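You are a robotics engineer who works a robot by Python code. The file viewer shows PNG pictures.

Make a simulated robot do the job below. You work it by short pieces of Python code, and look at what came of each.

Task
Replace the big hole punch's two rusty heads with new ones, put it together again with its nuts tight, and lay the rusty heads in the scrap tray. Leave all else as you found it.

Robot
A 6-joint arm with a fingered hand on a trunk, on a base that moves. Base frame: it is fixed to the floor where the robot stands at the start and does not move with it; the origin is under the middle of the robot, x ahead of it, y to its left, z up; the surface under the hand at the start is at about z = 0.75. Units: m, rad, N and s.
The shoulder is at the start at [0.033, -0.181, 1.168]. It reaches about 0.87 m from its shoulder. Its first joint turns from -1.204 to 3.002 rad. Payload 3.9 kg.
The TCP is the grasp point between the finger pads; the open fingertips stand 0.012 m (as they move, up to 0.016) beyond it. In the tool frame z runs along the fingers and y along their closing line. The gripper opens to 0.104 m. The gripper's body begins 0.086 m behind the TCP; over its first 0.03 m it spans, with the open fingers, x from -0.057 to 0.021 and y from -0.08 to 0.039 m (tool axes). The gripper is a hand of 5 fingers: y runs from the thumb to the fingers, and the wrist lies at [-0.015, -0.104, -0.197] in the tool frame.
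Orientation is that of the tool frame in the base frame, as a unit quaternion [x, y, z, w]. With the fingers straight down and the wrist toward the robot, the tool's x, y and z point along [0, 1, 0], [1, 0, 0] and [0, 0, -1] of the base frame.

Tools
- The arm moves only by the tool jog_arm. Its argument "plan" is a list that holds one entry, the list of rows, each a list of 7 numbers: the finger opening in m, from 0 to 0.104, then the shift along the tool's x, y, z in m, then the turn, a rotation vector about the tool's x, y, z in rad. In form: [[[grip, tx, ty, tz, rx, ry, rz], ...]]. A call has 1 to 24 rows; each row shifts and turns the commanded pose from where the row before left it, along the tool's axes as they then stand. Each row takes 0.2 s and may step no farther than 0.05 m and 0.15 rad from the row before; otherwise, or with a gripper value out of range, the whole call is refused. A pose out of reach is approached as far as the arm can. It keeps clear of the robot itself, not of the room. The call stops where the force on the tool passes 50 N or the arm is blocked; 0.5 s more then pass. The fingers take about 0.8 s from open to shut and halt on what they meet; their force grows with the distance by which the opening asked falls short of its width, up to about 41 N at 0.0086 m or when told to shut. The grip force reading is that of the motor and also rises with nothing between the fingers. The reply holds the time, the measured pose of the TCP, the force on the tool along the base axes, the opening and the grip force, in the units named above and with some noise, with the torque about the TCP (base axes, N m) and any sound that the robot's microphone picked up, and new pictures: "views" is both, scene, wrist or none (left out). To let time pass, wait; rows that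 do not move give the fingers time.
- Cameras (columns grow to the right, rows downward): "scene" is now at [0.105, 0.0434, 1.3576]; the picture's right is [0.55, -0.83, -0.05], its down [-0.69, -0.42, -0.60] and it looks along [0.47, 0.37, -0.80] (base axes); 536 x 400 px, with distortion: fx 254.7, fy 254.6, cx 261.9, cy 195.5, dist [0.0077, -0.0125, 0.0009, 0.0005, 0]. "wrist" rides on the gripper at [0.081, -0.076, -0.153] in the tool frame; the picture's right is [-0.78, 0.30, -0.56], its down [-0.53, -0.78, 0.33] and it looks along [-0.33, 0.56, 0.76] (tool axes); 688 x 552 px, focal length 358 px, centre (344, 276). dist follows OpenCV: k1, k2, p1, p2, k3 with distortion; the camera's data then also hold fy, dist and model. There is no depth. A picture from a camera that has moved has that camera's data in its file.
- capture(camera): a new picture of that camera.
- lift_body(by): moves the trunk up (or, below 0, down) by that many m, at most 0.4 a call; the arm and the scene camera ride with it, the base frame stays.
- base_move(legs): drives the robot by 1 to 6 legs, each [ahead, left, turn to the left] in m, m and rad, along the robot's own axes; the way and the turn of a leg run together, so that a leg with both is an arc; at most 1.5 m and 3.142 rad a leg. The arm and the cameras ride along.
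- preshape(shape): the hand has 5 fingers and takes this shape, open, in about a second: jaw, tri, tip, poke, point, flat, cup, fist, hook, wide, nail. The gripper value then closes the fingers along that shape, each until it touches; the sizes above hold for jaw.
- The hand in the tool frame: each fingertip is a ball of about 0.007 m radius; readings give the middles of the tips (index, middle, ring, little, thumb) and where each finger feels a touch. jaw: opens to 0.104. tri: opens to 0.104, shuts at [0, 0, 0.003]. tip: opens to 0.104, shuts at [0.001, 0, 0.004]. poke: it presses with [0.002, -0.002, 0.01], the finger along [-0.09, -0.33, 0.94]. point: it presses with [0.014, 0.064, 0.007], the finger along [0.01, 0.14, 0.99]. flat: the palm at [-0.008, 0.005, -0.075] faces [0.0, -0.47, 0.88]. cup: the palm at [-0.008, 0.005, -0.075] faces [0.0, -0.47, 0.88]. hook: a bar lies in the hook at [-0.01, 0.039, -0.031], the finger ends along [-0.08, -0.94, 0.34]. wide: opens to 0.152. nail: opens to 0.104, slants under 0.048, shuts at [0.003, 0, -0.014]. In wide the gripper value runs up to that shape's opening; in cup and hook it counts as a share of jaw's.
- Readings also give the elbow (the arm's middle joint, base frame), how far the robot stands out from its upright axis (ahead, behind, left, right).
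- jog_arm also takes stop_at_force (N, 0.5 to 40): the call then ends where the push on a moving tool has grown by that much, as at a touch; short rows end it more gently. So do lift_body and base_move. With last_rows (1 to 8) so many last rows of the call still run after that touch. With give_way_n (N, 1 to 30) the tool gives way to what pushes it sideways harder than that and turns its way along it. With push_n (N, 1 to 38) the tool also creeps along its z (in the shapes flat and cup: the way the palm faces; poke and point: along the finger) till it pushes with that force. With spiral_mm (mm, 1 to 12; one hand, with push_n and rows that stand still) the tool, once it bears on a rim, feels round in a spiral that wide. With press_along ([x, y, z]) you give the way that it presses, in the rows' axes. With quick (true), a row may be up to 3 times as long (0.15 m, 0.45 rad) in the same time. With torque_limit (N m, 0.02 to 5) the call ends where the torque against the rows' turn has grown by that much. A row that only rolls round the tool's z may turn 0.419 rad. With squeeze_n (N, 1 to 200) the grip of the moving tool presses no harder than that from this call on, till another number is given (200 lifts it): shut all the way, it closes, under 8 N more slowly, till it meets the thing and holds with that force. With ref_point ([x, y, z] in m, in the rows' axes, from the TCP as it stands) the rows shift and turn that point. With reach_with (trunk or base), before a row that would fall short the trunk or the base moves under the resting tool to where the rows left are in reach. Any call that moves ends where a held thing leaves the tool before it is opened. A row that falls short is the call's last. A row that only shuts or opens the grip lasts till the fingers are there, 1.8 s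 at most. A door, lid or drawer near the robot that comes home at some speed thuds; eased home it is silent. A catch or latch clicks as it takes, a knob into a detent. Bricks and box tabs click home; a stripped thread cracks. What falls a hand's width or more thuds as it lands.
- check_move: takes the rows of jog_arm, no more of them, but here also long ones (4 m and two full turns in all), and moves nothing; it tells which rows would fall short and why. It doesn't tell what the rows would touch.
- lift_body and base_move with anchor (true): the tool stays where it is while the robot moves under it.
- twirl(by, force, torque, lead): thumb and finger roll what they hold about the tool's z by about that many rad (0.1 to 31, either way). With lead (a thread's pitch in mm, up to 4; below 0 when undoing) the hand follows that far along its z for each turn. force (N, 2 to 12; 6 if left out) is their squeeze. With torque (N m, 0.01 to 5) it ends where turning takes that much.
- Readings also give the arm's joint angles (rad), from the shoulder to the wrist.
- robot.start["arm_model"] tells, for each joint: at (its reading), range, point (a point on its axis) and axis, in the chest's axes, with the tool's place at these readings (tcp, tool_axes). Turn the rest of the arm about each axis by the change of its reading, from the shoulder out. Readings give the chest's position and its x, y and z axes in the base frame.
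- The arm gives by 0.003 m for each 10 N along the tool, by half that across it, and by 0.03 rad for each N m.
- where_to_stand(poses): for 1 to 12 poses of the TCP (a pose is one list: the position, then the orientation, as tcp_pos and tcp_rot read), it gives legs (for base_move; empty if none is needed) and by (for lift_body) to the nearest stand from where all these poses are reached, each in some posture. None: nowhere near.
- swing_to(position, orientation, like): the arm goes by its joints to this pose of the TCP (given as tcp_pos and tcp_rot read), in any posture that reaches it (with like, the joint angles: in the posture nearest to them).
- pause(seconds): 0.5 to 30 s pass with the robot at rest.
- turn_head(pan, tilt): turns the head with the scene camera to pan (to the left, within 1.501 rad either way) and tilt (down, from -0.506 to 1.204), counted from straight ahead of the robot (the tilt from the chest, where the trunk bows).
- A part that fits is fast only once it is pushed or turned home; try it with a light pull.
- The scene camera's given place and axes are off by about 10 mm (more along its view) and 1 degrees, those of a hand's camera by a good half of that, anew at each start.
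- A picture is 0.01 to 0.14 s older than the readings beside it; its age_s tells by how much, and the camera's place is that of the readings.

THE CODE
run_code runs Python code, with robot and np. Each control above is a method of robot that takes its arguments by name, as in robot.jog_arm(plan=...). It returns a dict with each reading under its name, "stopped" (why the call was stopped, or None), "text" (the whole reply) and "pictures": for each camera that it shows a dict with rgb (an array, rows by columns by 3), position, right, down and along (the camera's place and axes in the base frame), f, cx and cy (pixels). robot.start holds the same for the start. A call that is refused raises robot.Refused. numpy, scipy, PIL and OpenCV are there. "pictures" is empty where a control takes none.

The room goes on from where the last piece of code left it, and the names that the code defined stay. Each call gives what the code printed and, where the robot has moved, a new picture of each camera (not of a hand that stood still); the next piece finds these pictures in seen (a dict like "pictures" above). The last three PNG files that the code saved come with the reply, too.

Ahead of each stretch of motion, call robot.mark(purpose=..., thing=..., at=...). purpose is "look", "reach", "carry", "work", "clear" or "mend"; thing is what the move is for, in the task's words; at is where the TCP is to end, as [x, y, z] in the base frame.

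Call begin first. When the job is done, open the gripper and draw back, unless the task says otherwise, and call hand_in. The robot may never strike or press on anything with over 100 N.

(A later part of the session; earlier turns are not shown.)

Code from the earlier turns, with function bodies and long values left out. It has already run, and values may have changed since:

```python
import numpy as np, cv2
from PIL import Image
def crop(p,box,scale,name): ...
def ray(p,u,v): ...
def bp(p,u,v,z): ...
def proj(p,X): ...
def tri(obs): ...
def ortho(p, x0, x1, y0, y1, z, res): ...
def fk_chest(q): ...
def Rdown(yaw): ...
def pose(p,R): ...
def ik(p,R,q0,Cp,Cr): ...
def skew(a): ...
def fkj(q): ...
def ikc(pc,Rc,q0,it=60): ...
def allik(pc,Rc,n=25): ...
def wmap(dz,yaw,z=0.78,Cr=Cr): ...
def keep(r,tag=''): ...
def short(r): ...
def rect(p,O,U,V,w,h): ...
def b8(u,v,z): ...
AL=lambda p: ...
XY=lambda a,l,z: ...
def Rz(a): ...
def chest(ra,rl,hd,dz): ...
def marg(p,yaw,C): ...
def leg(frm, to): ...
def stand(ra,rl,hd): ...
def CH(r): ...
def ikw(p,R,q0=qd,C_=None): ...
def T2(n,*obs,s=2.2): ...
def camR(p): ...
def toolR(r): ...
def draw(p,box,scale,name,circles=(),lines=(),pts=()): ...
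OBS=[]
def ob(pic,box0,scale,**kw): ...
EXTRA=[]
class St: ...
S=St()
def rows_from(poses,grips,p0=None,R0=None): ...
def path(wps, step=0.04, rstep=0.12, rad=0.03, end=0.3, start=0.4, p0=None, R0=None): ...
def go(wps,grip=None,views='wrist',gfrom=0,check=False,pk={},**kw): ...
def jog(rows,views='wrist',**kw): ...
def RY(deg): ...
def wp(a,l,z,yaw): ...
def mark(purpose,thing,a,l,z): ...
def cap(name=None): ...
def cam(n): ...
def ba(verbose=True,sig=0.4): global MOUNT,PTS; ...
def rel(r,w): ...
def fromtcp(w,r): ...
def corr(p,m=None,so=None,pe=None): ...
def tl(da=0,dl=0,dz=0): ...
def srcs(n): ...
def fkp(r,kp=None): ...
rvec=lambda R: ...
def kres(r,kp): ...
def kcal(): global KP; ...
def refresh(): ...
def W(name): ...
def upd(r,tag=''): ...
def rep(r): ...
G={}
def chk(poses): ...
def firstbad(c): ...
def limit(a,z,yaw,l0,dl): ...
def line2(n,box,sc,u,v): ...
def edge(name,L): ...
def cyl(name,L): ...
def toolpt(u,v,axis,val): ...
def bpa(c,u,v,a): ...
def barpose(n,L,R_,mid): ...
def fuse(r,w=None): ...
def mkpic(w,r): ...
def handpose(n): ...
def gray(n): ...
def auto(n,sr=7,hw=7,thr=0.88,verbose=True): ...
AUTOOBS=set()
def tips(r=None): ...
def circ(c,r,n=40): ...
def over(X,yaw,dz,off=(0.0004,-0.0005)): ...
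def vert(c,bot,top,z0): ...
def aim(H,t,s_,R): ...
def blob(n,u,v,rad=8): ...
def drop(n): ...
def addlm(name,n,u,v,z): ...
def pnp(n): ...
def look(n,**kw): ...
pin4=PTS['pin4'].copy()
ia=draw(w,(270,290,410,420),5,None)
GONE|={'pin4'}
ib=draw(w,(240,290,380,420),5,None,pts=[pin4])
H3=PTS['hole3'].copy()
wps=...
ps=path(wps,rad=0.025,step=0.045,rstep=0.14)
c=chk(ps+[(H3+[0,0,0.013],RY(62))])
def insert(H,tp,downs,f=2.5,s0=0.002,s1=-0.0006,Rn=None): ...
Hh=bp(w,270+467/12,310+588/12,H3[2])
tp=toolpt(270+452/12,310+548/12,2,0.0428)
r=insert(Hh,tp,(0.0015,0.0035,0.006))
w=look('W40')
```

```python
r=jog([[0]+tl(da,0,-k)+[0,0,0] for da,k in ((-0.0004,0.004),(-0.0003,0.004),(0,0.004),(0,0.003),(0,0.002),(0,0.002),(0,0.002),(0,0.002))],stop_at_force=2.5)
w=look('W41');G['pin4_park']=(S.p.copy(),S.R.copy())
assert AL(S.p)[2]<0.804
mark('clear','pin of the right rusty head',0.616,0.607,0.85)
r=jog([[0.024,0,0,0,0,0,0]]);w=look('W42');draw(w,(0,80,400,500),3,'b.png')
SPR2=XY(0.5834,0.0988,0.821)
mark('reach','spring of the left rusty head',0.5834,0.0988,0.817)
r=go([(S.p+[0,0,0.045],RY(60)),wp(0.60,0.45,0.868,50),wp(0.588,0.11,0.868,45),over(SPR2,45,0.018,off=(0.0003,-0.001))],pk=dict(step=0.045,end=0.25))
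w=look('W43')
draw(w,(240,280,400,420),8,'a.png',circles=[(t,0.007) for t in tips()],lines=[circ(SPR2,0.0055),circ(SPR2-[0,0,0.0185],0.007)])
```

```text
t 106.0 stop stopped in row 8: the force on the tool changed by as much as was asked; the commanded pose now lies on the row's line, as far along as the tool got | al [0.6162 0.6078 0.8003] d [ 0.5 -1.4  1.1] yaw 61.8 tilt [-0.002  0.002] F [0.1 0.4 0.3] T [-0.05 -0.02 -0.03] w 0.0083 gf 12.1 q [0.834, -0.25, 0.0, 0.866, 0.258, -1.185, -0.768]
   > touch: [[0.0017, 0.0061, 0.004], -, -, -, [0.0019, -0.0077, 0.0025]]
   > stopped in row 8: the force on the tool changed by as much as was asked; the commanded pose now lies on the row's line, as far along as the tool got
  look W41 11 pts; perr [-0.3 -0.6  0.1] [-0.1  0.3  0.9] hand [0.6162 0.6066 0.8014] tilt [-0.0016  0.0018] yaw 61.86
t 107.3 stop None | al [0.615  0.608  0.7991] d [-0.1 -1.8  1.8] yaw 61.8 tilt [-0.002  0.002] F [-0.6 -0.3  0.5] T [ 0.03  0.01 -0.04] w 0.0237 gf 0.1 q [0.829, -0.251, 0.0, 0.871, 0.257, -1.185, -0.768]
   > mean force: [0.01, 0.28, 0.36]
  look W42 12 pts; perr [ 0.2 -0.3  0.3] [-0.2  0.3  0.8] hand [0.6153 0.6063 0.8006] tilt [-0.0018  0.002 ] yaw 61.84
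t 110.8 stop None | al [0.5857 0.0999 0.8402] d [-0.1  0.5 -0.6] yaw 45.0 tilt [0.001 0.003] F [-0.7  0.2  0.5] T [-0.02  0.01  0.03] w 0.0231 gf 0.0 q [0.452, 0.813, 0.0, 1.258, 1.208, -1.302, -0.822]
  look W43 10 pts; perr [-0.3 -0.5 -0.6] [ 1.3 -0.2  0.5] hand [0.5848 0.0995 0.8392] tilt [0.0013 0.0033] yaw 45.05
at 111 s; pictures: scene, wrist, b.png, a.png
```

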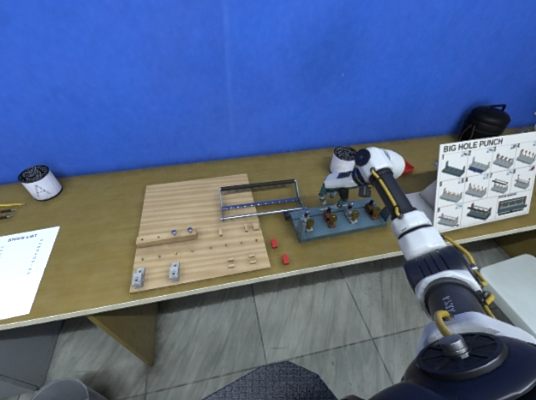

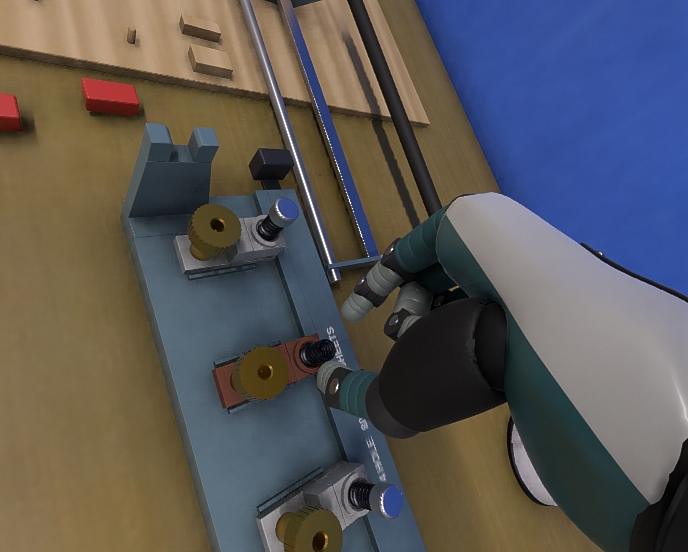

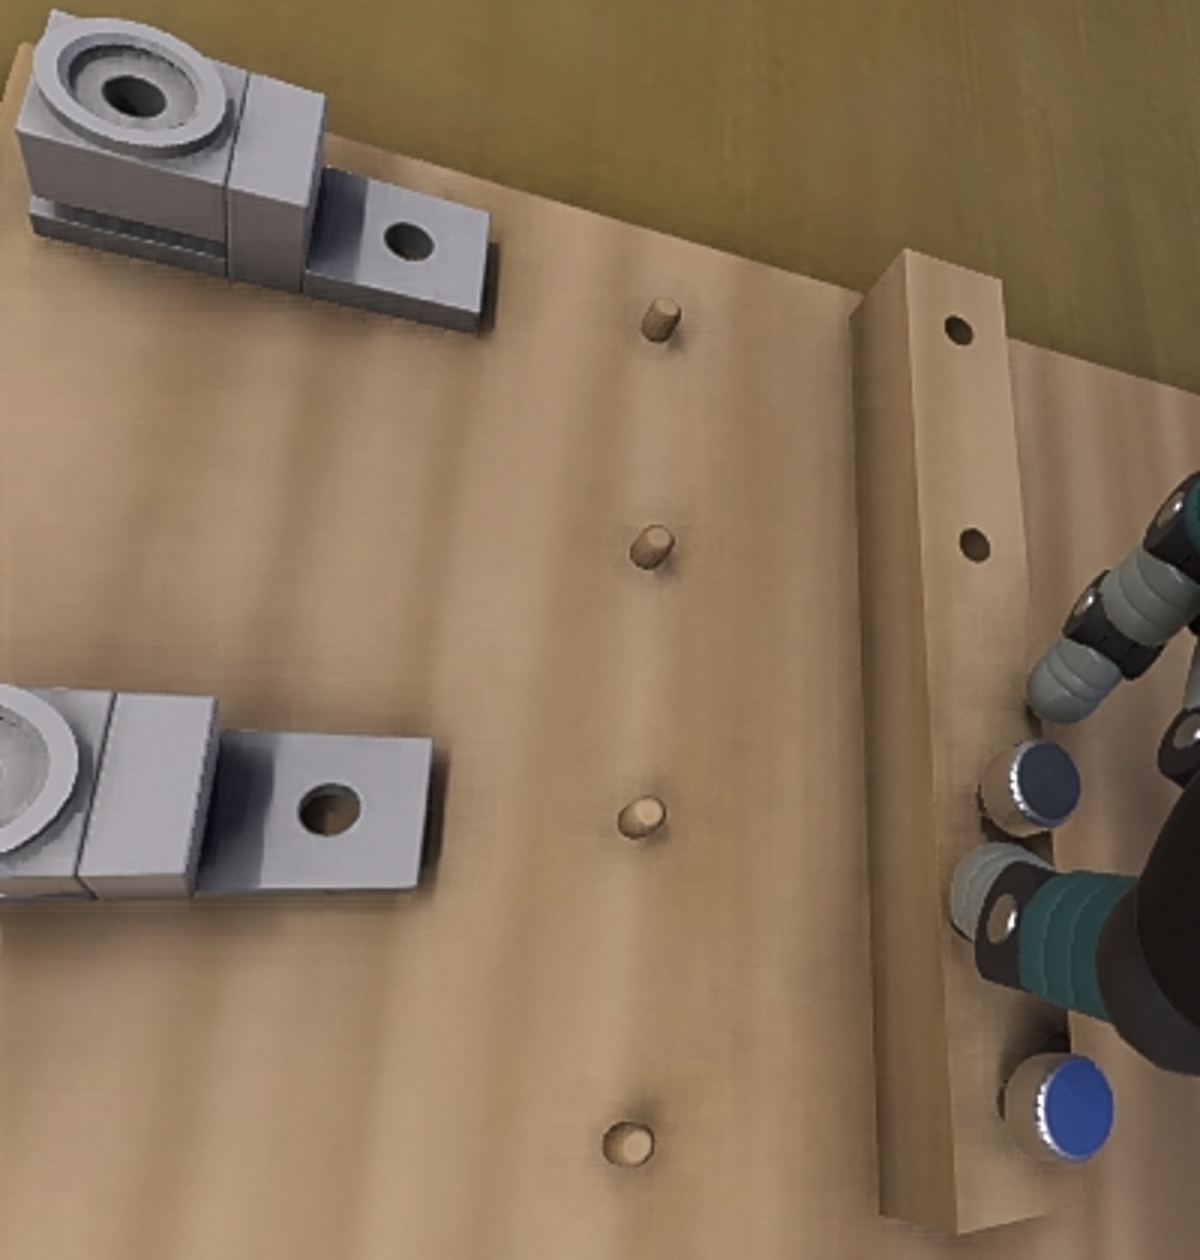

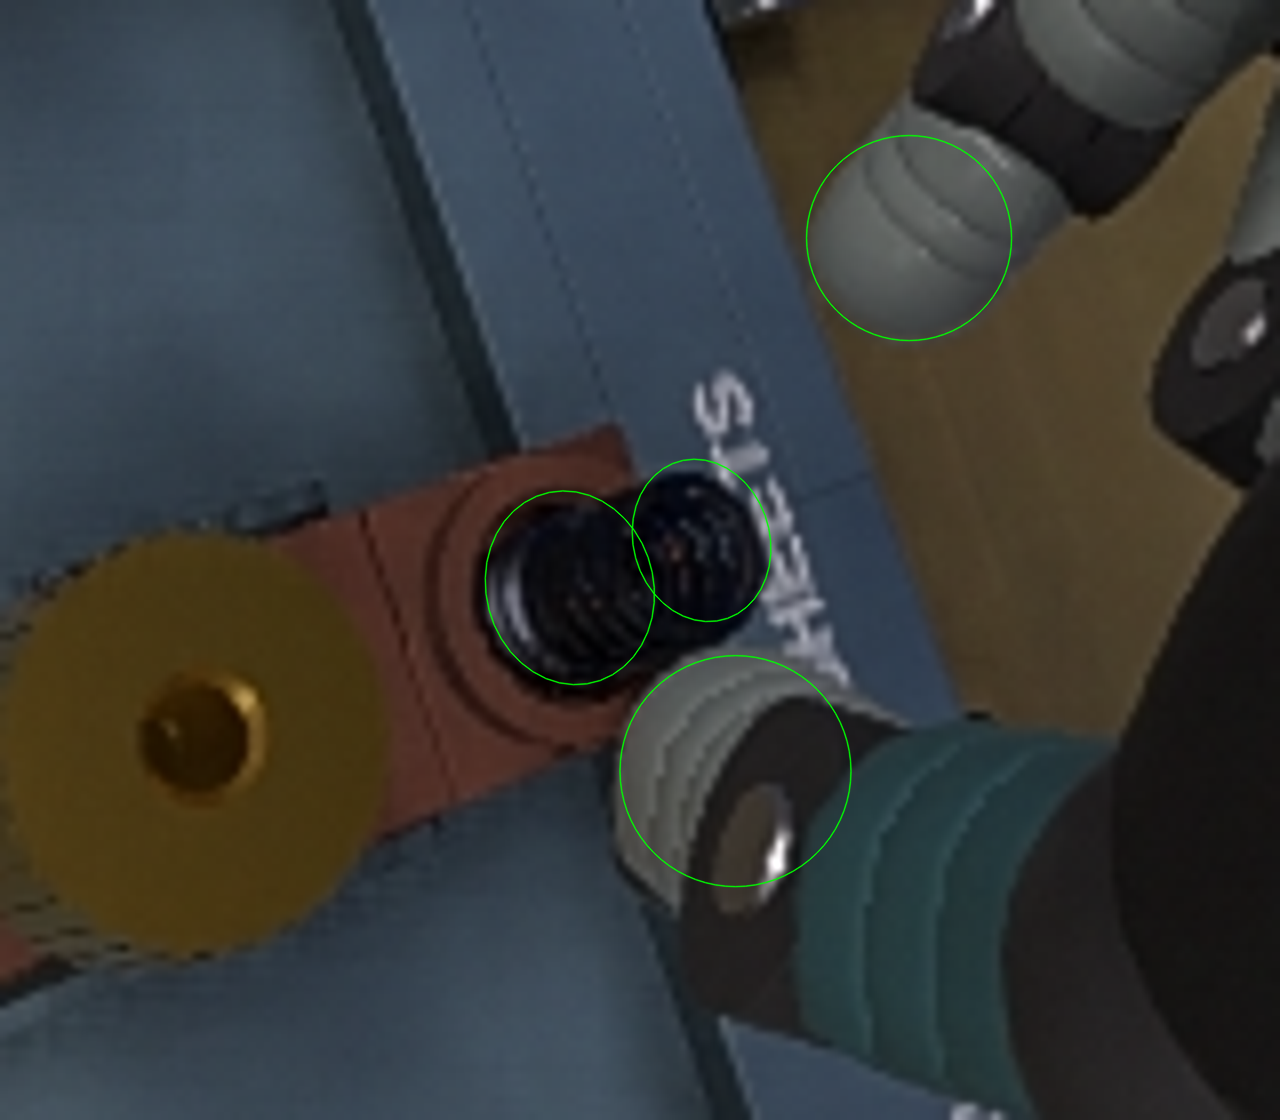

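```python
def reob(pic,box0,scale,**kw):
    OBS[:]=[o for o in OBS if not(o[1]==pic and o[0] in kw)]
    for k in kw: AUTOOBS.discard((k,pic))
    ob(pic,box0,scale,**kw)
reob('W43',(240,280),8,nut2=(203,736),seam2a=(362,513),seam2b=(449,797))
reob('W42',(0,80),3,hA1=(490,213),hA2=(476,317),hAh=(409,241),hA3=(326,96),hA4=(309,205),hB1=(432,740),hB2=(415,886),hBh=(330,809),hB3=(217,698),hB4=(187,876),peg1=(666,307),peg2=(658,538),peg3=(649,811),peg4=(637,1146),blkFL=(906,249),blkBL=(1001,280),hAbore=(133,97),hAnoseL=(54,11),hAnoseR=(18,127))
ba(verbose=['hA','hB','peg','nut','seam']);S.p,S.R=handpose('W43');w=cam('W43')
sp=bp(w,240+694/8,280+555/8,0.8205);print(AL(sp),AL(bp(w,240+566/8,280+599/8,0.8025)),AL(S.p))
r=go([over(sp,45,-0.0035,off=(0.0,-0.001))],pk=dict(step=0.01),stop_at_force=2.5)
w=look('W44');print('spring in tool',S.R.T@(sp-S.p),r['fingertips'])
draw(w,(270,280,400,400),7,'a.png',circles=[(t,0.007) for t in tips()],lines=[circ(sp,0.0055)])
```

```text
mount [-0.0008  0.0022  0.0033 -0.0046 -0.003   0.005 ] sd [0.0006 0.0005 0.0007 0.0011 0.001  0.0007] chi 616 978 extra [-0.  -0.4  0.7 -1.4  0.6 -0.5 -0.5 -0.1 -0.9 -0.1  0.3  0.4 -1.4 -1.   0.8 -0.3 -0.3 -0.  -0.  -0.1 -0.   0. ]
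soff {}
big residuals [('nut3', 'W25', [-0.6, -1.5]), ('tab4L', 'W21', [0.1, -1.3]), ('seam3b', 'W27', [-1.1, 1.3]), ('restB4', 'W29', [-0.5, -1.3]), ('postRin', 'W35', [1.3, -0.1]), ('seam2b', 'W43', [2.1, -0.4])]
W39 [-0.4 -0.4  0.3] [-0.   0.2  0.1]
W40 [ 0.3 -0.  -0.1] [-0.2 -0.1  1. ]
W41 [-0.1 -0.3 -0. ] [0.1 0.3 0.8]
W42 [ 0.1 -0.2  0.3] [ 0.1 -0.  -0.7]
W43 [-0.2 -0.1 -0.6] [ 0.5 -0.2  0. ]
nut1 [0.5476 0.1791 0.8163] [0.3 0.4 0.9]
seamFL [0.5154 0.1945 0.7746] [0.3 0.4 0.9]
nut3 [0.5475 0.0195 0.8161] [0.3 0.4 0.9]
peg8 [0.5516 0.3554 0.7692] [0.4 0.4 0.9]
peg7 [0.553  0.4045 0.7689] [0.5 0.4 1. ]
peg6 [0.5558 0.4549 0.7666] [1.7 2.  3.2]
nut4 [ 0.548  -0.0606  0.8167] [0.4 0.5 0.9]
seamFR [ 0.5161 -0.0766  0.7745] [0.4 0.5 1. ]
nut2 [0.5473 0.0991 0.816 ] [0.3 0.4 0.9]
seam1a [0.5713 0.1894 0.7998] [0.4 0.5 1.1]
seam1b [0.571  0.1677 0.7984] [0.4 0.4 1. ]
seam2b [0.5713 0.0884 0.8002] [0.4 0.4 0.9]
seam2a [0.5717 0.1096 0.7975] [0.5 0.4 1.2]
seam4a [ 0.5711 -0.0493  0.7998] [0.5 0.6 1.2]
peg1 [0.5604 0.7025 0.7708] [0.5 1.1 1.6]
peg2 [0.5608 0.6575 0.7645] [0.5 0.8 1.6]
peg3 [0.5587 0.6075 0.7672] [0.5 0.6 1.6]
peg4 [0.5567 0.5583 0.7691] [0.5 0.4 1.7]
peg5 [0.553  0.5038 0.7763] [1.1 0.6 3.7]
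seam3a [0.5712 0.0298 0.801 ] [0.4 0.4 1.1]
seam3b [0.5718 0.0088 0.8012] [0.4 0.4 0.9]
hA1 [0.5298 0.7171 0.767 ] [0.5 2.3 2.8]
hA2 [0.5289 0.6954 0.7665] [0.5 1.  1.6]
hAh [0.5177 0.7076 0.7659] [0.5 1.1 1.6]
hA3 [0.5037 0.7206 0.7809] [0.8 2.2 2.6]
hA4 [0.5032 0.6984 0.7818] [0.7 1.8 2.3]
hB1 [0.527  0.6191 0.7657] [0.4 0.6 1.5]
hB2 [0.526  0.5974 0.7661] [0.4 0.5 1.8]
hBh [0.5146 0.6089 0.7659] [0.4 0.5 1.5]
hB3 [0.5007 0.6204 0.7817] [0.4 0.5 1.4]
hB4 [0.5002 0.5981 0.7823] [0.4 0.4 1.4]
[0.5827 0.0985 0.8205] [0.5827 0.0985 0.8025] [0.5849 0.0998 0.8393]
t 113.0 stop None | al [0.5841 0.0979 0.8194] d [-1.3  0.3 -0.4] yaw 45.1 tilt [0.    0.001] F [-0.4  0.2 -0.2] T [-0.04 -0.03 -0.01] w 0.0231 gf 0.1 q [0.45, 0.789, 0.0, 1.208, 1.197, -1.276, -0.869]
  look W44 8 pts; perr [ 0.4  0.4 -0.5] [ 0.5 -0.5 -0.2] hand [0.584  0.0984 0.8183] tilt [0.0014 0.0011] yaw 45.02
spring in tool [ 0.001  -0.0009 -0.0022] [[0.0, 0.019, 0.0043], [-0.0089, -0.0039, -0.0475], [-0.0244, -0.0072, -0.0544], [-0.0361, -0.0082, -0.0618], [0.0, -0.02, 0.0037]]
at 113 s; pictures: scene, wrist, a.png
```

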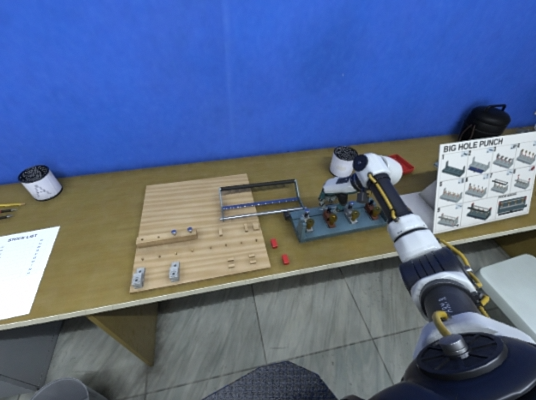

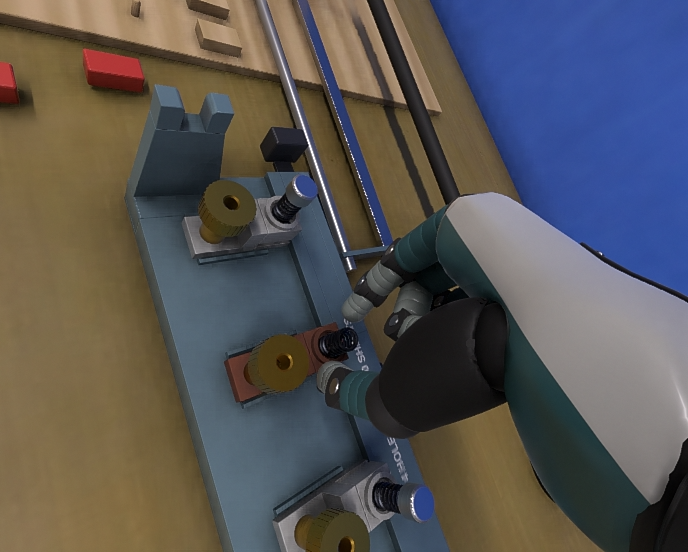

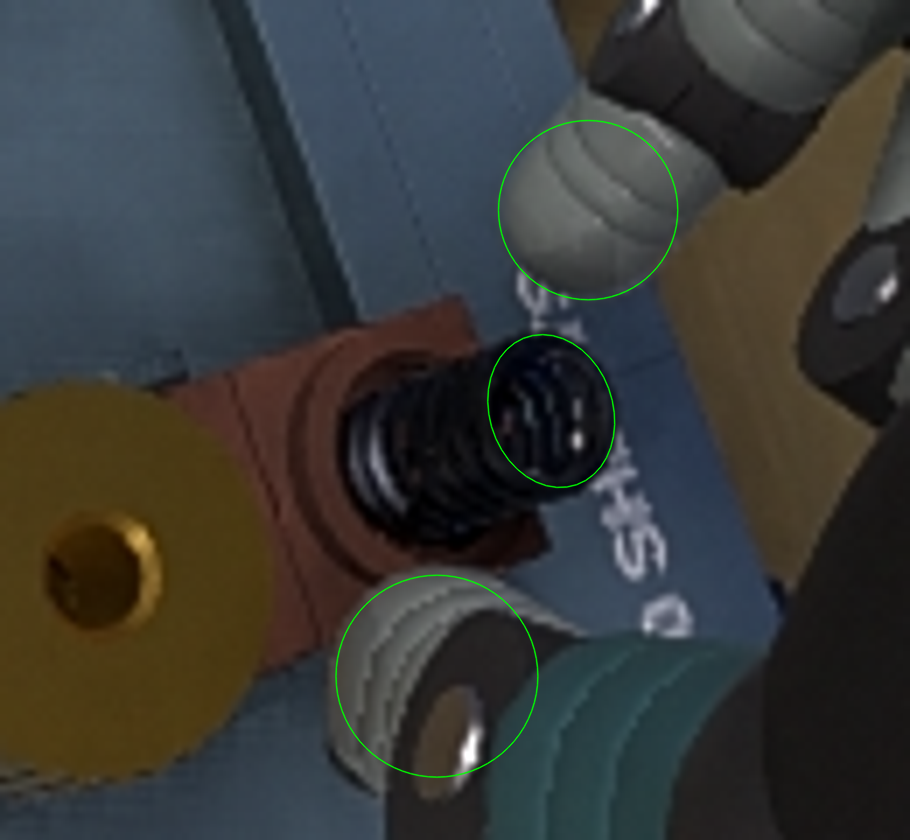

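```python
r=jog([[S.grip,0.0008,0,0.0005,0,0,0],[0,0,0,0,0,0,0]],squeeze_n=7);w=look('W45');print(r['fingertips'])
G['spr2']=(S.p.copy(),S.R.copy())
ia=draw(w,(280,290,400,400),6,None)
if r['grip_force']>3 and 'touch' in r['text']:
    mark('carry','spring of the left rusty head',0.584,0.0984,0.85)
    r=jog([[0]+tl(0,0,k)+[0,0,0] for k in (0.003,0.005,0.01,0.01,0.005)],stop_at_force=6)
    w=look('W46');print(r['fingertips'])
    ia=np.hstack([ia,draw(w,(270,290,390,400),6,None)])
Image.fromarray(ia).save('a.png')
```

```text
t 114.5 stop None | al [0.5832 0.0993 0.8184] d [-0.1 -1.6 -0.7] yaw 45.0 tilt [0.    0.002] F [0.  0.5 0.2] T [-0.01 -0.01  0.02] w 0.0065 gf 3.2 q [0.443, 0.789, 0.0, 1.215, 1.199, -1.272, -0.864]
   > touch: [[-0.0001, 0.0048, 0.0054], -, -, -, [-0.0007, -0.0067, 0.003]]
  look W45 7 pts; perr [-0.   0.4 -0.1] [ 0.5 -0.4 -0.1] hand [0.5831 0.0991 0.8177] tilt [0.0012 0.0017] yaw 45.00
[[0.001, 0.0096, 0.0051], [-0.0094, -0.0029, -0.0522], [-0.0248, -0.0082, -0.059], [-0.0357, -0.0079, -0.0657], [0.0004, -0.0128, 0.0024]]
t 116.4 stop None | al [0.5827 0.0986 0.8524] d [-0.6  0.5 -1.4] yaw 45.0 tilt [ 0.002 -0.   ] F [-0.5  0.4  0.2] T [ 0.02 -0.01  0.01] w 0.0066 gf 3.0 q [0.435, 0.841, 0.0, 1.302, 1.227, -1.309, -0.789]
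   > touch: [[0.0001, 0.0044, 0.0051], -, -, -, [-0.0006, -0.0067, 0.0031]]
  look W46 11 pts; perr [-0.4 -0.  -0.7] [ 0.7 -0.   0.8] hand [0.5821 0.099  0.851 ] tilt [0.001  0.0009] yaw 45.04
[[0.0021, 0.0097, 0.0044], [-0.0082, -0.003, -0.0543], [-0.0253, -0.0055, -0.0622], [-0.0364, -0.0072, -0.0671], [0.0004, -0.0128, 0.0024]]
at 116 s; pictures: scene, wrist, a.png
```

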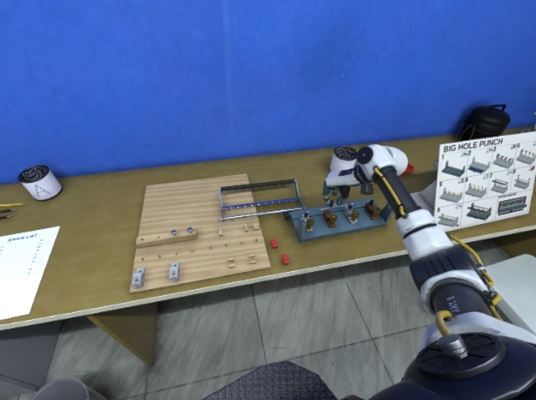

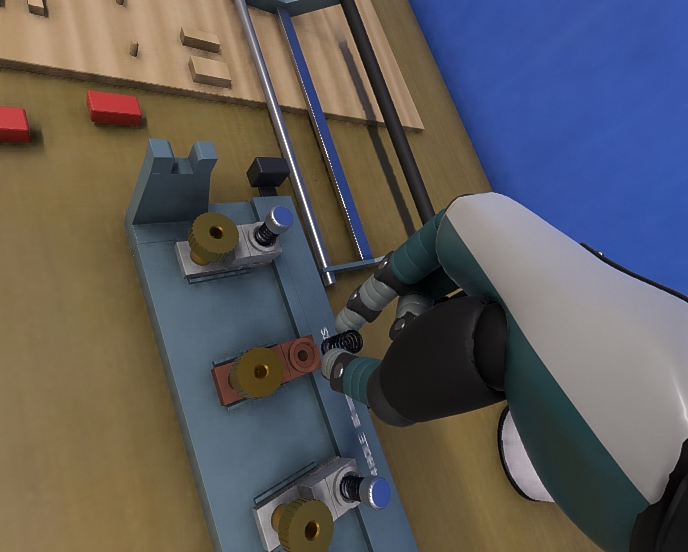

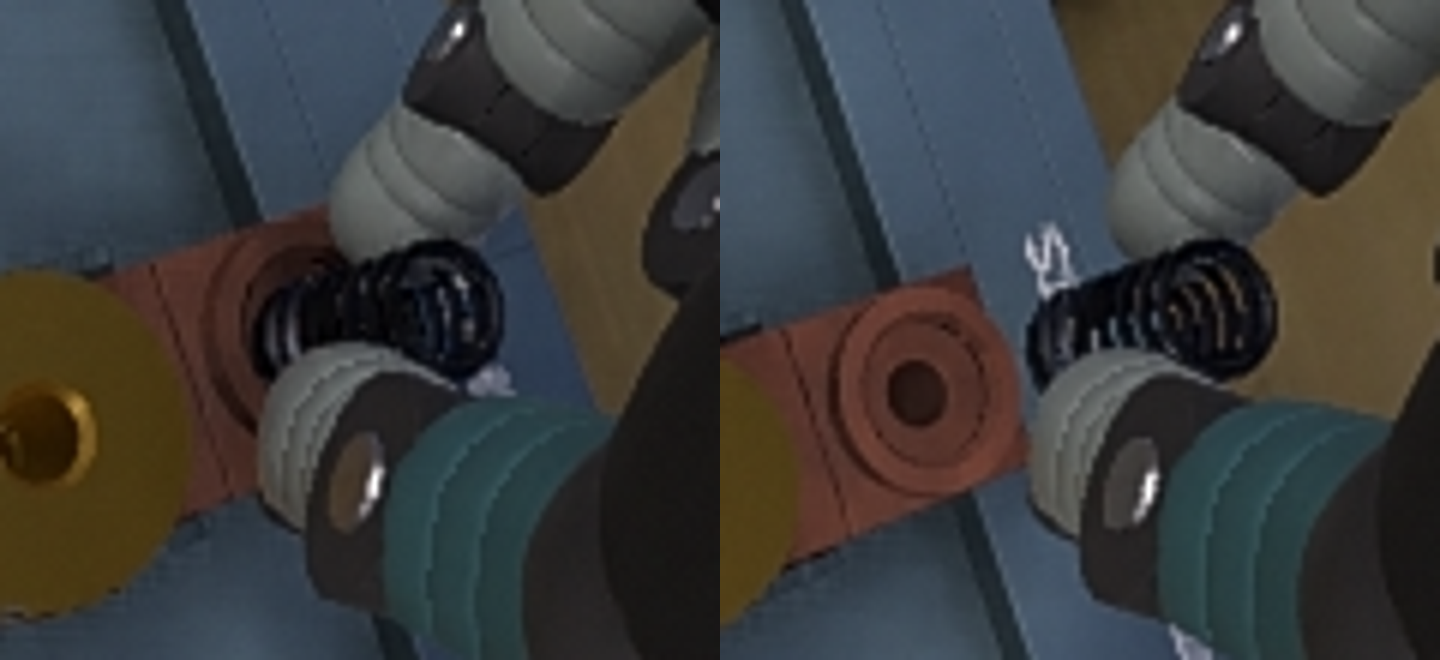

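```python
ob('W46',(270,290),6,bore2=(196,394))
print('top',toolpt(352.5,341.5,2,-0.0028),'bottom',[toolpt(270+362/6,290+350/6,2,z) for z in (0.016,0.018,0.02)])
EXTRA.append(lambda D,m:[(D['peg%d'%i][2]-D['peg8'][2])/0.0004 for i in (1,2,3,4,5,6,7)])
OBS[:]=[o for o in OBS if not(o[0] in('seam2b','seam2a') and o[1]=='W43')]
ba(verbose=['peg']);S.p,S.R=handpose('W46')
tp=toolpt(270+362/6,290+350/6,2,0.018);P5=PTS['peg5'].copy()
wps=[wp(0.585,0.11,0.872,45),wp(0.585,0.28,0.872,45),(P5+[0,0,0.07],RY(50)),aim(P5,tp,0.012,RY(50))]
pk=dict(rad=0.03,step=0.04,end=0.22);ps=path(wps,**pk);c=chk(ps+[(P5+[0,0,0.006],RY(50))]);print(len(ps),c['text'][:200])
if firstbad(c) is None:
    mark('carry','spring of the left rusty head',0.5546,0.503,0.777)
    r=go(wps,pk=pk);w=look('W47')
    draw(w,(280,300,380,390),12,'a.png',lines=[circ(P5,0.003)])
```

```text
top [-0.0012 -0.0015 -0.0028] bottom [array([ 0.0001, -0.0023,  0.016 ]), array([-0.0008, -0.0014,  0.018 ]), array([-0.0018, -0.0005,  0.02  ])]
mount [-0.0009  0.0022  0.0033 -0.0045 -0.0028  0.005 ] sd [0.0005 0.0004 0.0006 0.0011 0.001  0.0007] chi 643 1026 extra [ 0.  -0.4  0.7 -1.3  0.4 -0.5 -0.5 -0.1 -0.9 -0.2  0.3  0.4 -1.2 -0.7  1.  -0.4 -0.5  0.1  0.2 -0.2 -0.   0.   0.7 -1.  -0.3  0.2  0.2 -0.1 -0.1]
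soff {}
big residuals [('nut3', 'W25', [-0.6, -1.6]), ('tab1R', 'W25', [1.3, -0.1]), ('tab4L', 'W21', [0.2, -1.3]), ('seam3b', 'W27', [-1.1, 1.4]), ('restB4', 'W29', [-0.5, -1.3]), ('postRin', 'W35', [1.3, -0.1])]
W42 [ 0.1 -0.3  0.3] [ 0.2 -0.2 -0.7]
W43 [-0.2 -0.2 -0.5] [ 0.3 -0.  -0.4]
W44 [ 0.4  0.3 -0.4] [ 0.5 -0.2 -0.3]
W45 [-0.1  0.4  0.1] [ 0.4 -0.2 -0.1]
W46 [-0.4 -0.1 -0.6] [0.5 0.1 0.8]
peg8 [0.5517 0.3554 0.7689] [0.4 0.4 0.9]
peg7 [0.5531 0.4045 0.7689] [0.4 0.4 0.9]
peg6 [0.5543 0.4538 0.7689] [0.4 0.5 1. ]
peg1 [0.5608 0.7038 0.7692] [0.4 0.6 0.9]
peg2 [0.5597 0.6557 0.7685] [0.4 0.5 0.9]
peg3 [0.5583 0.6071 0.7688] [0.4 0.4 0.9]
peg4 [0.5567 0.5584 0.769 ] [0.4 0.3 0.9]
peg5 [0.5548 0.5023 0.769 ] [0.4 0.3 1. ]
14 every row is in reach
fingertips at the last pose, as now bent (base frame): [[0.42, 0.632, 0.767], [0.423, 0.616, 0.826], [0.437, 0.606, 0.834], [0.447, 0.6, 0.84], [0.412, 0.61, 0.769]]
t 119.6 stop None | al [0.5492 0.5041 0.795 ] d [0.5 0.2 0.7] yaw 50.2 tilt [-0.001 -0.001] F [-0.7  0.3 -0.8] T [0.   0.02 0.  ] w 0.0057 gf 3.2 q [0.438, -0.18, 0.0, 1.522, 0.201, -1.393, -0.62]
   > touch: [[-0.0001, 0.0035, 0.0052], -, -, -, [-0.0009, -0.0078, 0.0039]]
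  look W47 7 pts; perr [-0.8  0.  -0.6] [-1.2  0.6  0.7] hand [0.5485 0.5042 0.7946] tilt [-0.0009 -0.0022] yaw 50.21
at 120 s; pictures: scene, wrist, a.png
```

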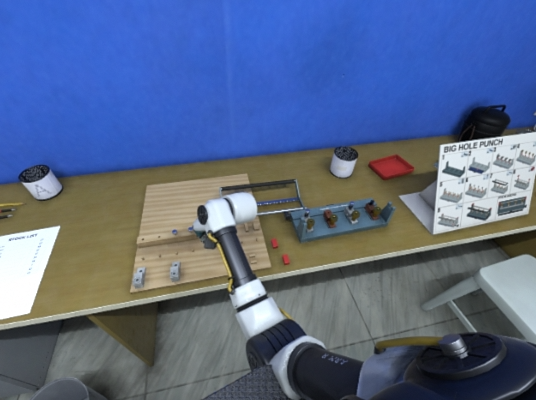

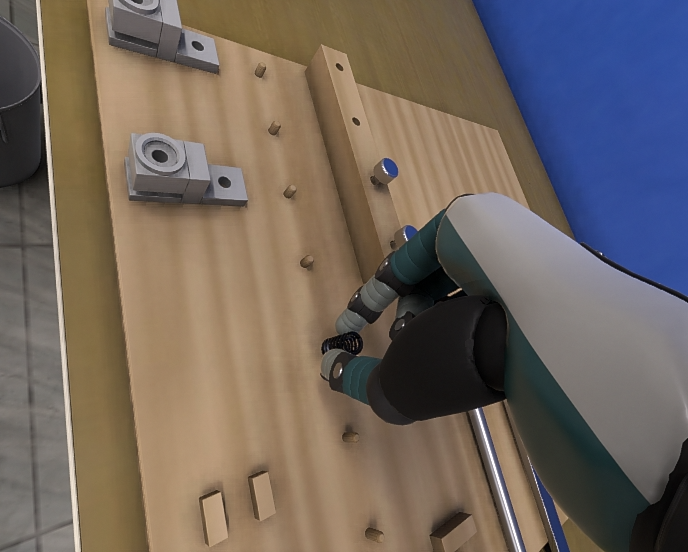

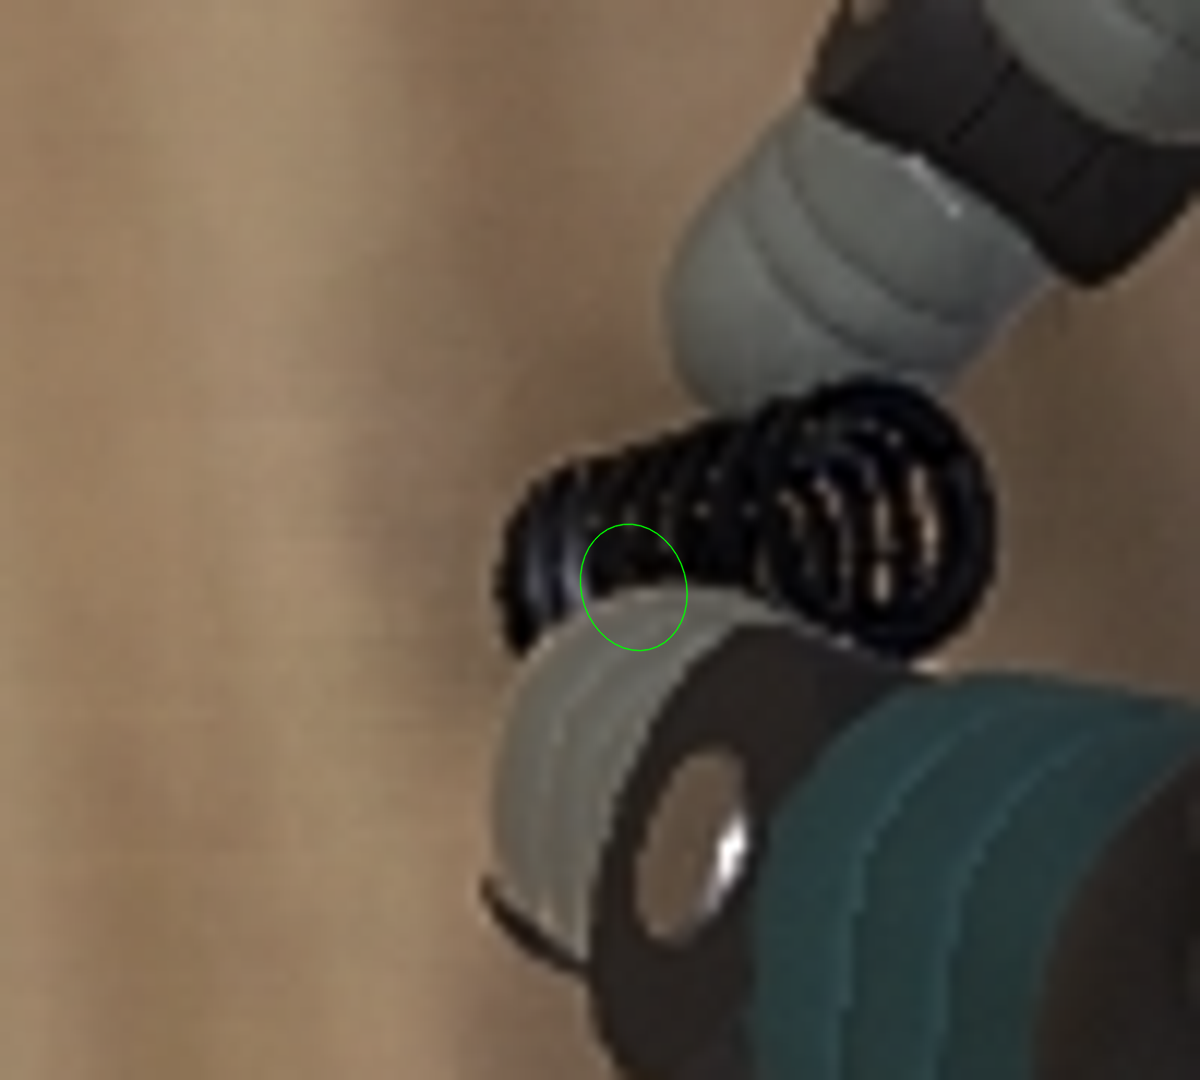

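```python
tp=toolpt(280+600/12,300+584/12,2,0.018);print(tp,toolpt(280+877/12,300+520/12,2,-0.0028),AL(S.p+S.R@tp),AL(P5))
r=insert(P5,tp,(0.002,0.0045),f=2.0,s0=0.003,s1=0.0)
w=look('W48');print('bottom now',AL(S.p+S.R@tp))
draw(w,(280,300,380,390),10,'a.png',lines=[circ(P5-[0,0,0.0105],0.003)])
```

```text
[-0.0007 -0.0016  0.018 ] [-0.0018 -0.0022 -0.0028] [0.548  0.5026 0.7766] [0.5548 0.5023 0.769 ]
moves [ 0.0052 -0.0003 -0.0051] [ 0.0068 -0.0003 -0.0076]
t 121.0 stop None | al [0.557  0.5033 0.7834] d [-1.1 -0.1 -0.5] yaw 50.1 tilt [ 0.001 -0.001] F [-0.3  0.6 -0.5] T [-0.01  0.01 -0.01] w 0.0057 gf 3.3 q [0.452, -0.166, 0.0, 1.464, 0.216, -1.347, -0.628]
   > touch: [[-0.001, 0.0041, 0.0046], -, -, -, [-0.0023, -0.0081, 0.0032]]
  look W48 6 pts; perr [-0.4 -0.1 -0.5] [-0.2  0.4  0.1] hand [0.5557 0.5035 0.7827] tilt [ 0.0001 -0.0008] yaw 50.15
bottom now [0.5552 0.5018 0.7647]
at 121 s; pictures: scene, wrist, a.png
```

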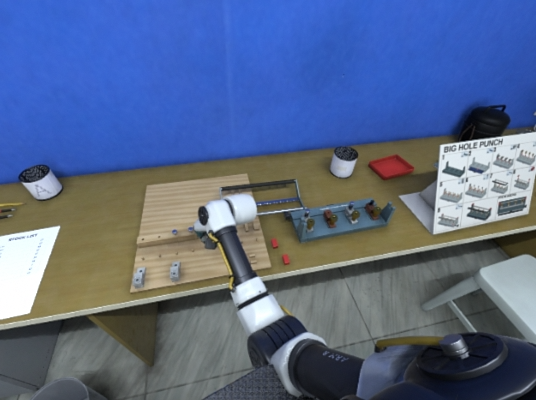

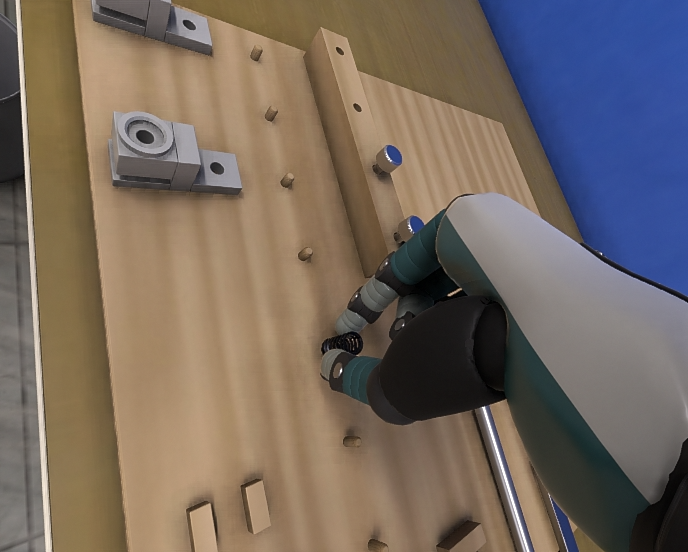

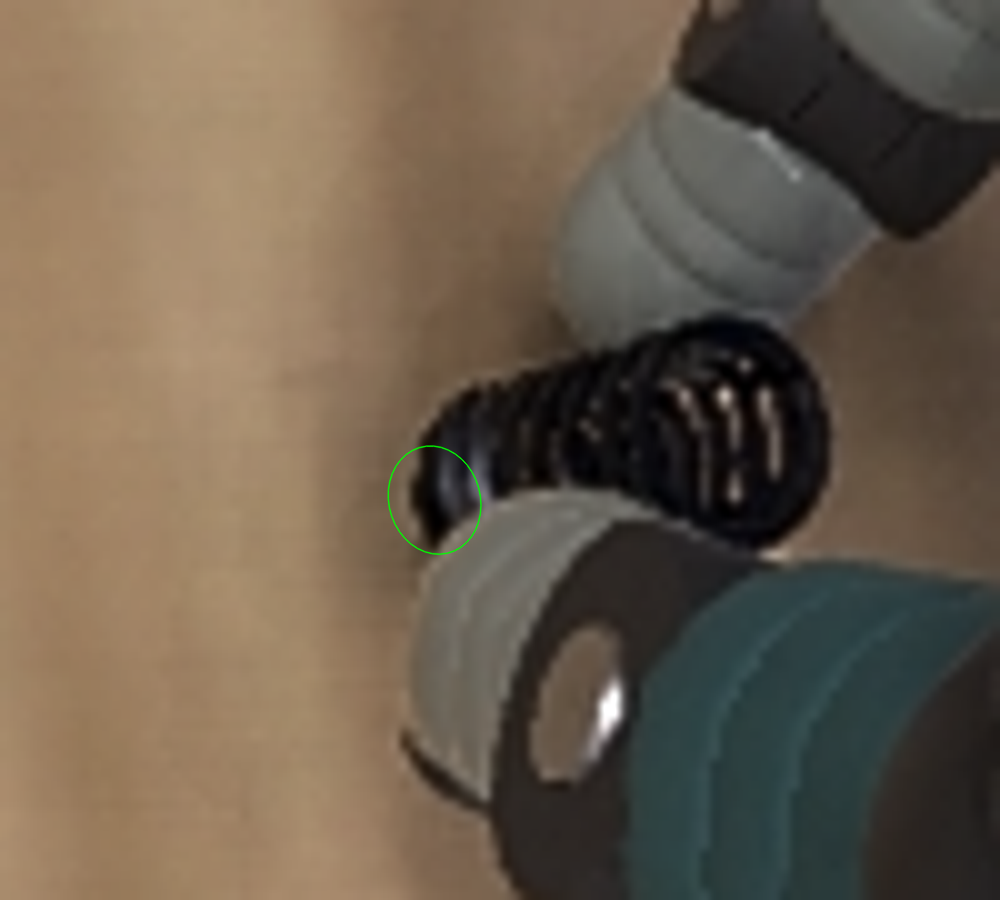

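```python
r=jog([[0]+tl(0,0,-k)+[0,0,0] for k in (0.003,0.002,0.001)],stop_at_force=2.0,views=None)
G['spr2_park']=(S.p.copy(),S.R.copy())
mark('clear','spring of the left rusty head',0.5557,0.5035,0.83)
r=jog([[0.023,0,0,0,0,0,0]]);w=look('W49');ia=draw(w,(280,290,400,400),6,'b.png')
SPR4=XY(0.5830,-0.0610,0.8205)
wps=[(S.p+[0,0,0.05],RY(50)),wp(0.585,0.33,0.868,25),wp(0.59,-0.04,0.868,-43),over(SPR4,-45,0.018,off=(0.0,-0.001))]
pk=dict(step=0.045,rstep=0.14,end=0.25);ps=path(wps,**pk);c=chk(ps+[over(SPR4,-45,-0.004)]);print(len(ps),c['text'][:200])
if firstbad(c) is None:
    mark('reach','spring of the right rusty head',0.583,-0.061,0.817)
    r=go(wps,pk=pk);w=look('W50')
    draw(w,(240,280,400,420),8,'a.png',circles=[(t,0.007) for t in tips()],lines=[circ(SPR4,0.0057),circ(SPR4-[0,0,0.018],0.007)],pts=[v for k,v in PTS.items() if k not in GONE])
```

```text
t 122.9 stop stopped in row 3: the force on the tool changed by as much as was asked; the commanded pose now lies on the row's line, as far along as the tool got | al [0.5562 0.5034 0.7773] d [-0.3 -0.2 -0.4] yaw 50.2 tilt [-0.001 -0.001] F [0.5 1.1 0.7] T [-0.   -0.01 -0.03] w 0.0061 gf 4.7 q [0.449, -0.164, 0.0, 1.449, 0.22, -1.332, -0.632]
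   > touch: [[-0.001, 0.0038, 0.0036], -, -, -, [-0.0026, -0.0082, 0.0032]]
   > stopped in row 3: the force on the tool changed by as much as was asked; the commanded pose now lies on the row's line, as far along as the tool got
t 124.2 stop None | al [0.5564 0.5034 0.7772] d [-0.4 -0.2 -0.5] yaw 50.2 tilt [-0.001 -0.001] F [ 0.6  0.  -0.8] T [ 0.01 -0.02 -0.02] w 0.0232 gf 0.0 q [0.449, -0.164, 0.0, 1.449, 0.22, -1.332, -0.632]
   > mean force: [-0.24, -0.33, 0.21]
  look W49 6 pts; perr [-0.1 -0.  -0.6] [-0.3  0.1  0.1] hand [0.5555 0.5033 0.7766] tilt [-0.0007 -0.0011] yaw 50.15
17 every row is in reach
fingertips at the last pose, as now bent (base frame): [[0.596, 0.072, 0.816], [0.571, 0.077, 0.869], [0.561, 0.064, 0.876], [0.554, 0.055, 0.882], [0.563, 0.092, 0.817]]
t 128.6 stop None | al [ 0.5846 -0.0626  0.8429] d [-2.7  1.5 -1.6] yaw -45.0 tilt [ 0.001 -0.002] F [-0.3  0.3 -1.1] T [ 0.    0.01 -0.01] w 0.0225 gf 0.0 q [0.374, 0.799, 0.0, 1.187, 0.288, -1.152, 0.813]
  look W50 4 pts; perr [-0.4  0.4  0.1] [-0.   0.1  0.1] hand [ 0.583  -0.0618  0.842 ] tilt [-0.0004 -0.002 ] yaw -45.01
at 129 s; pictures: scene, wrist, b.png, a.png
```

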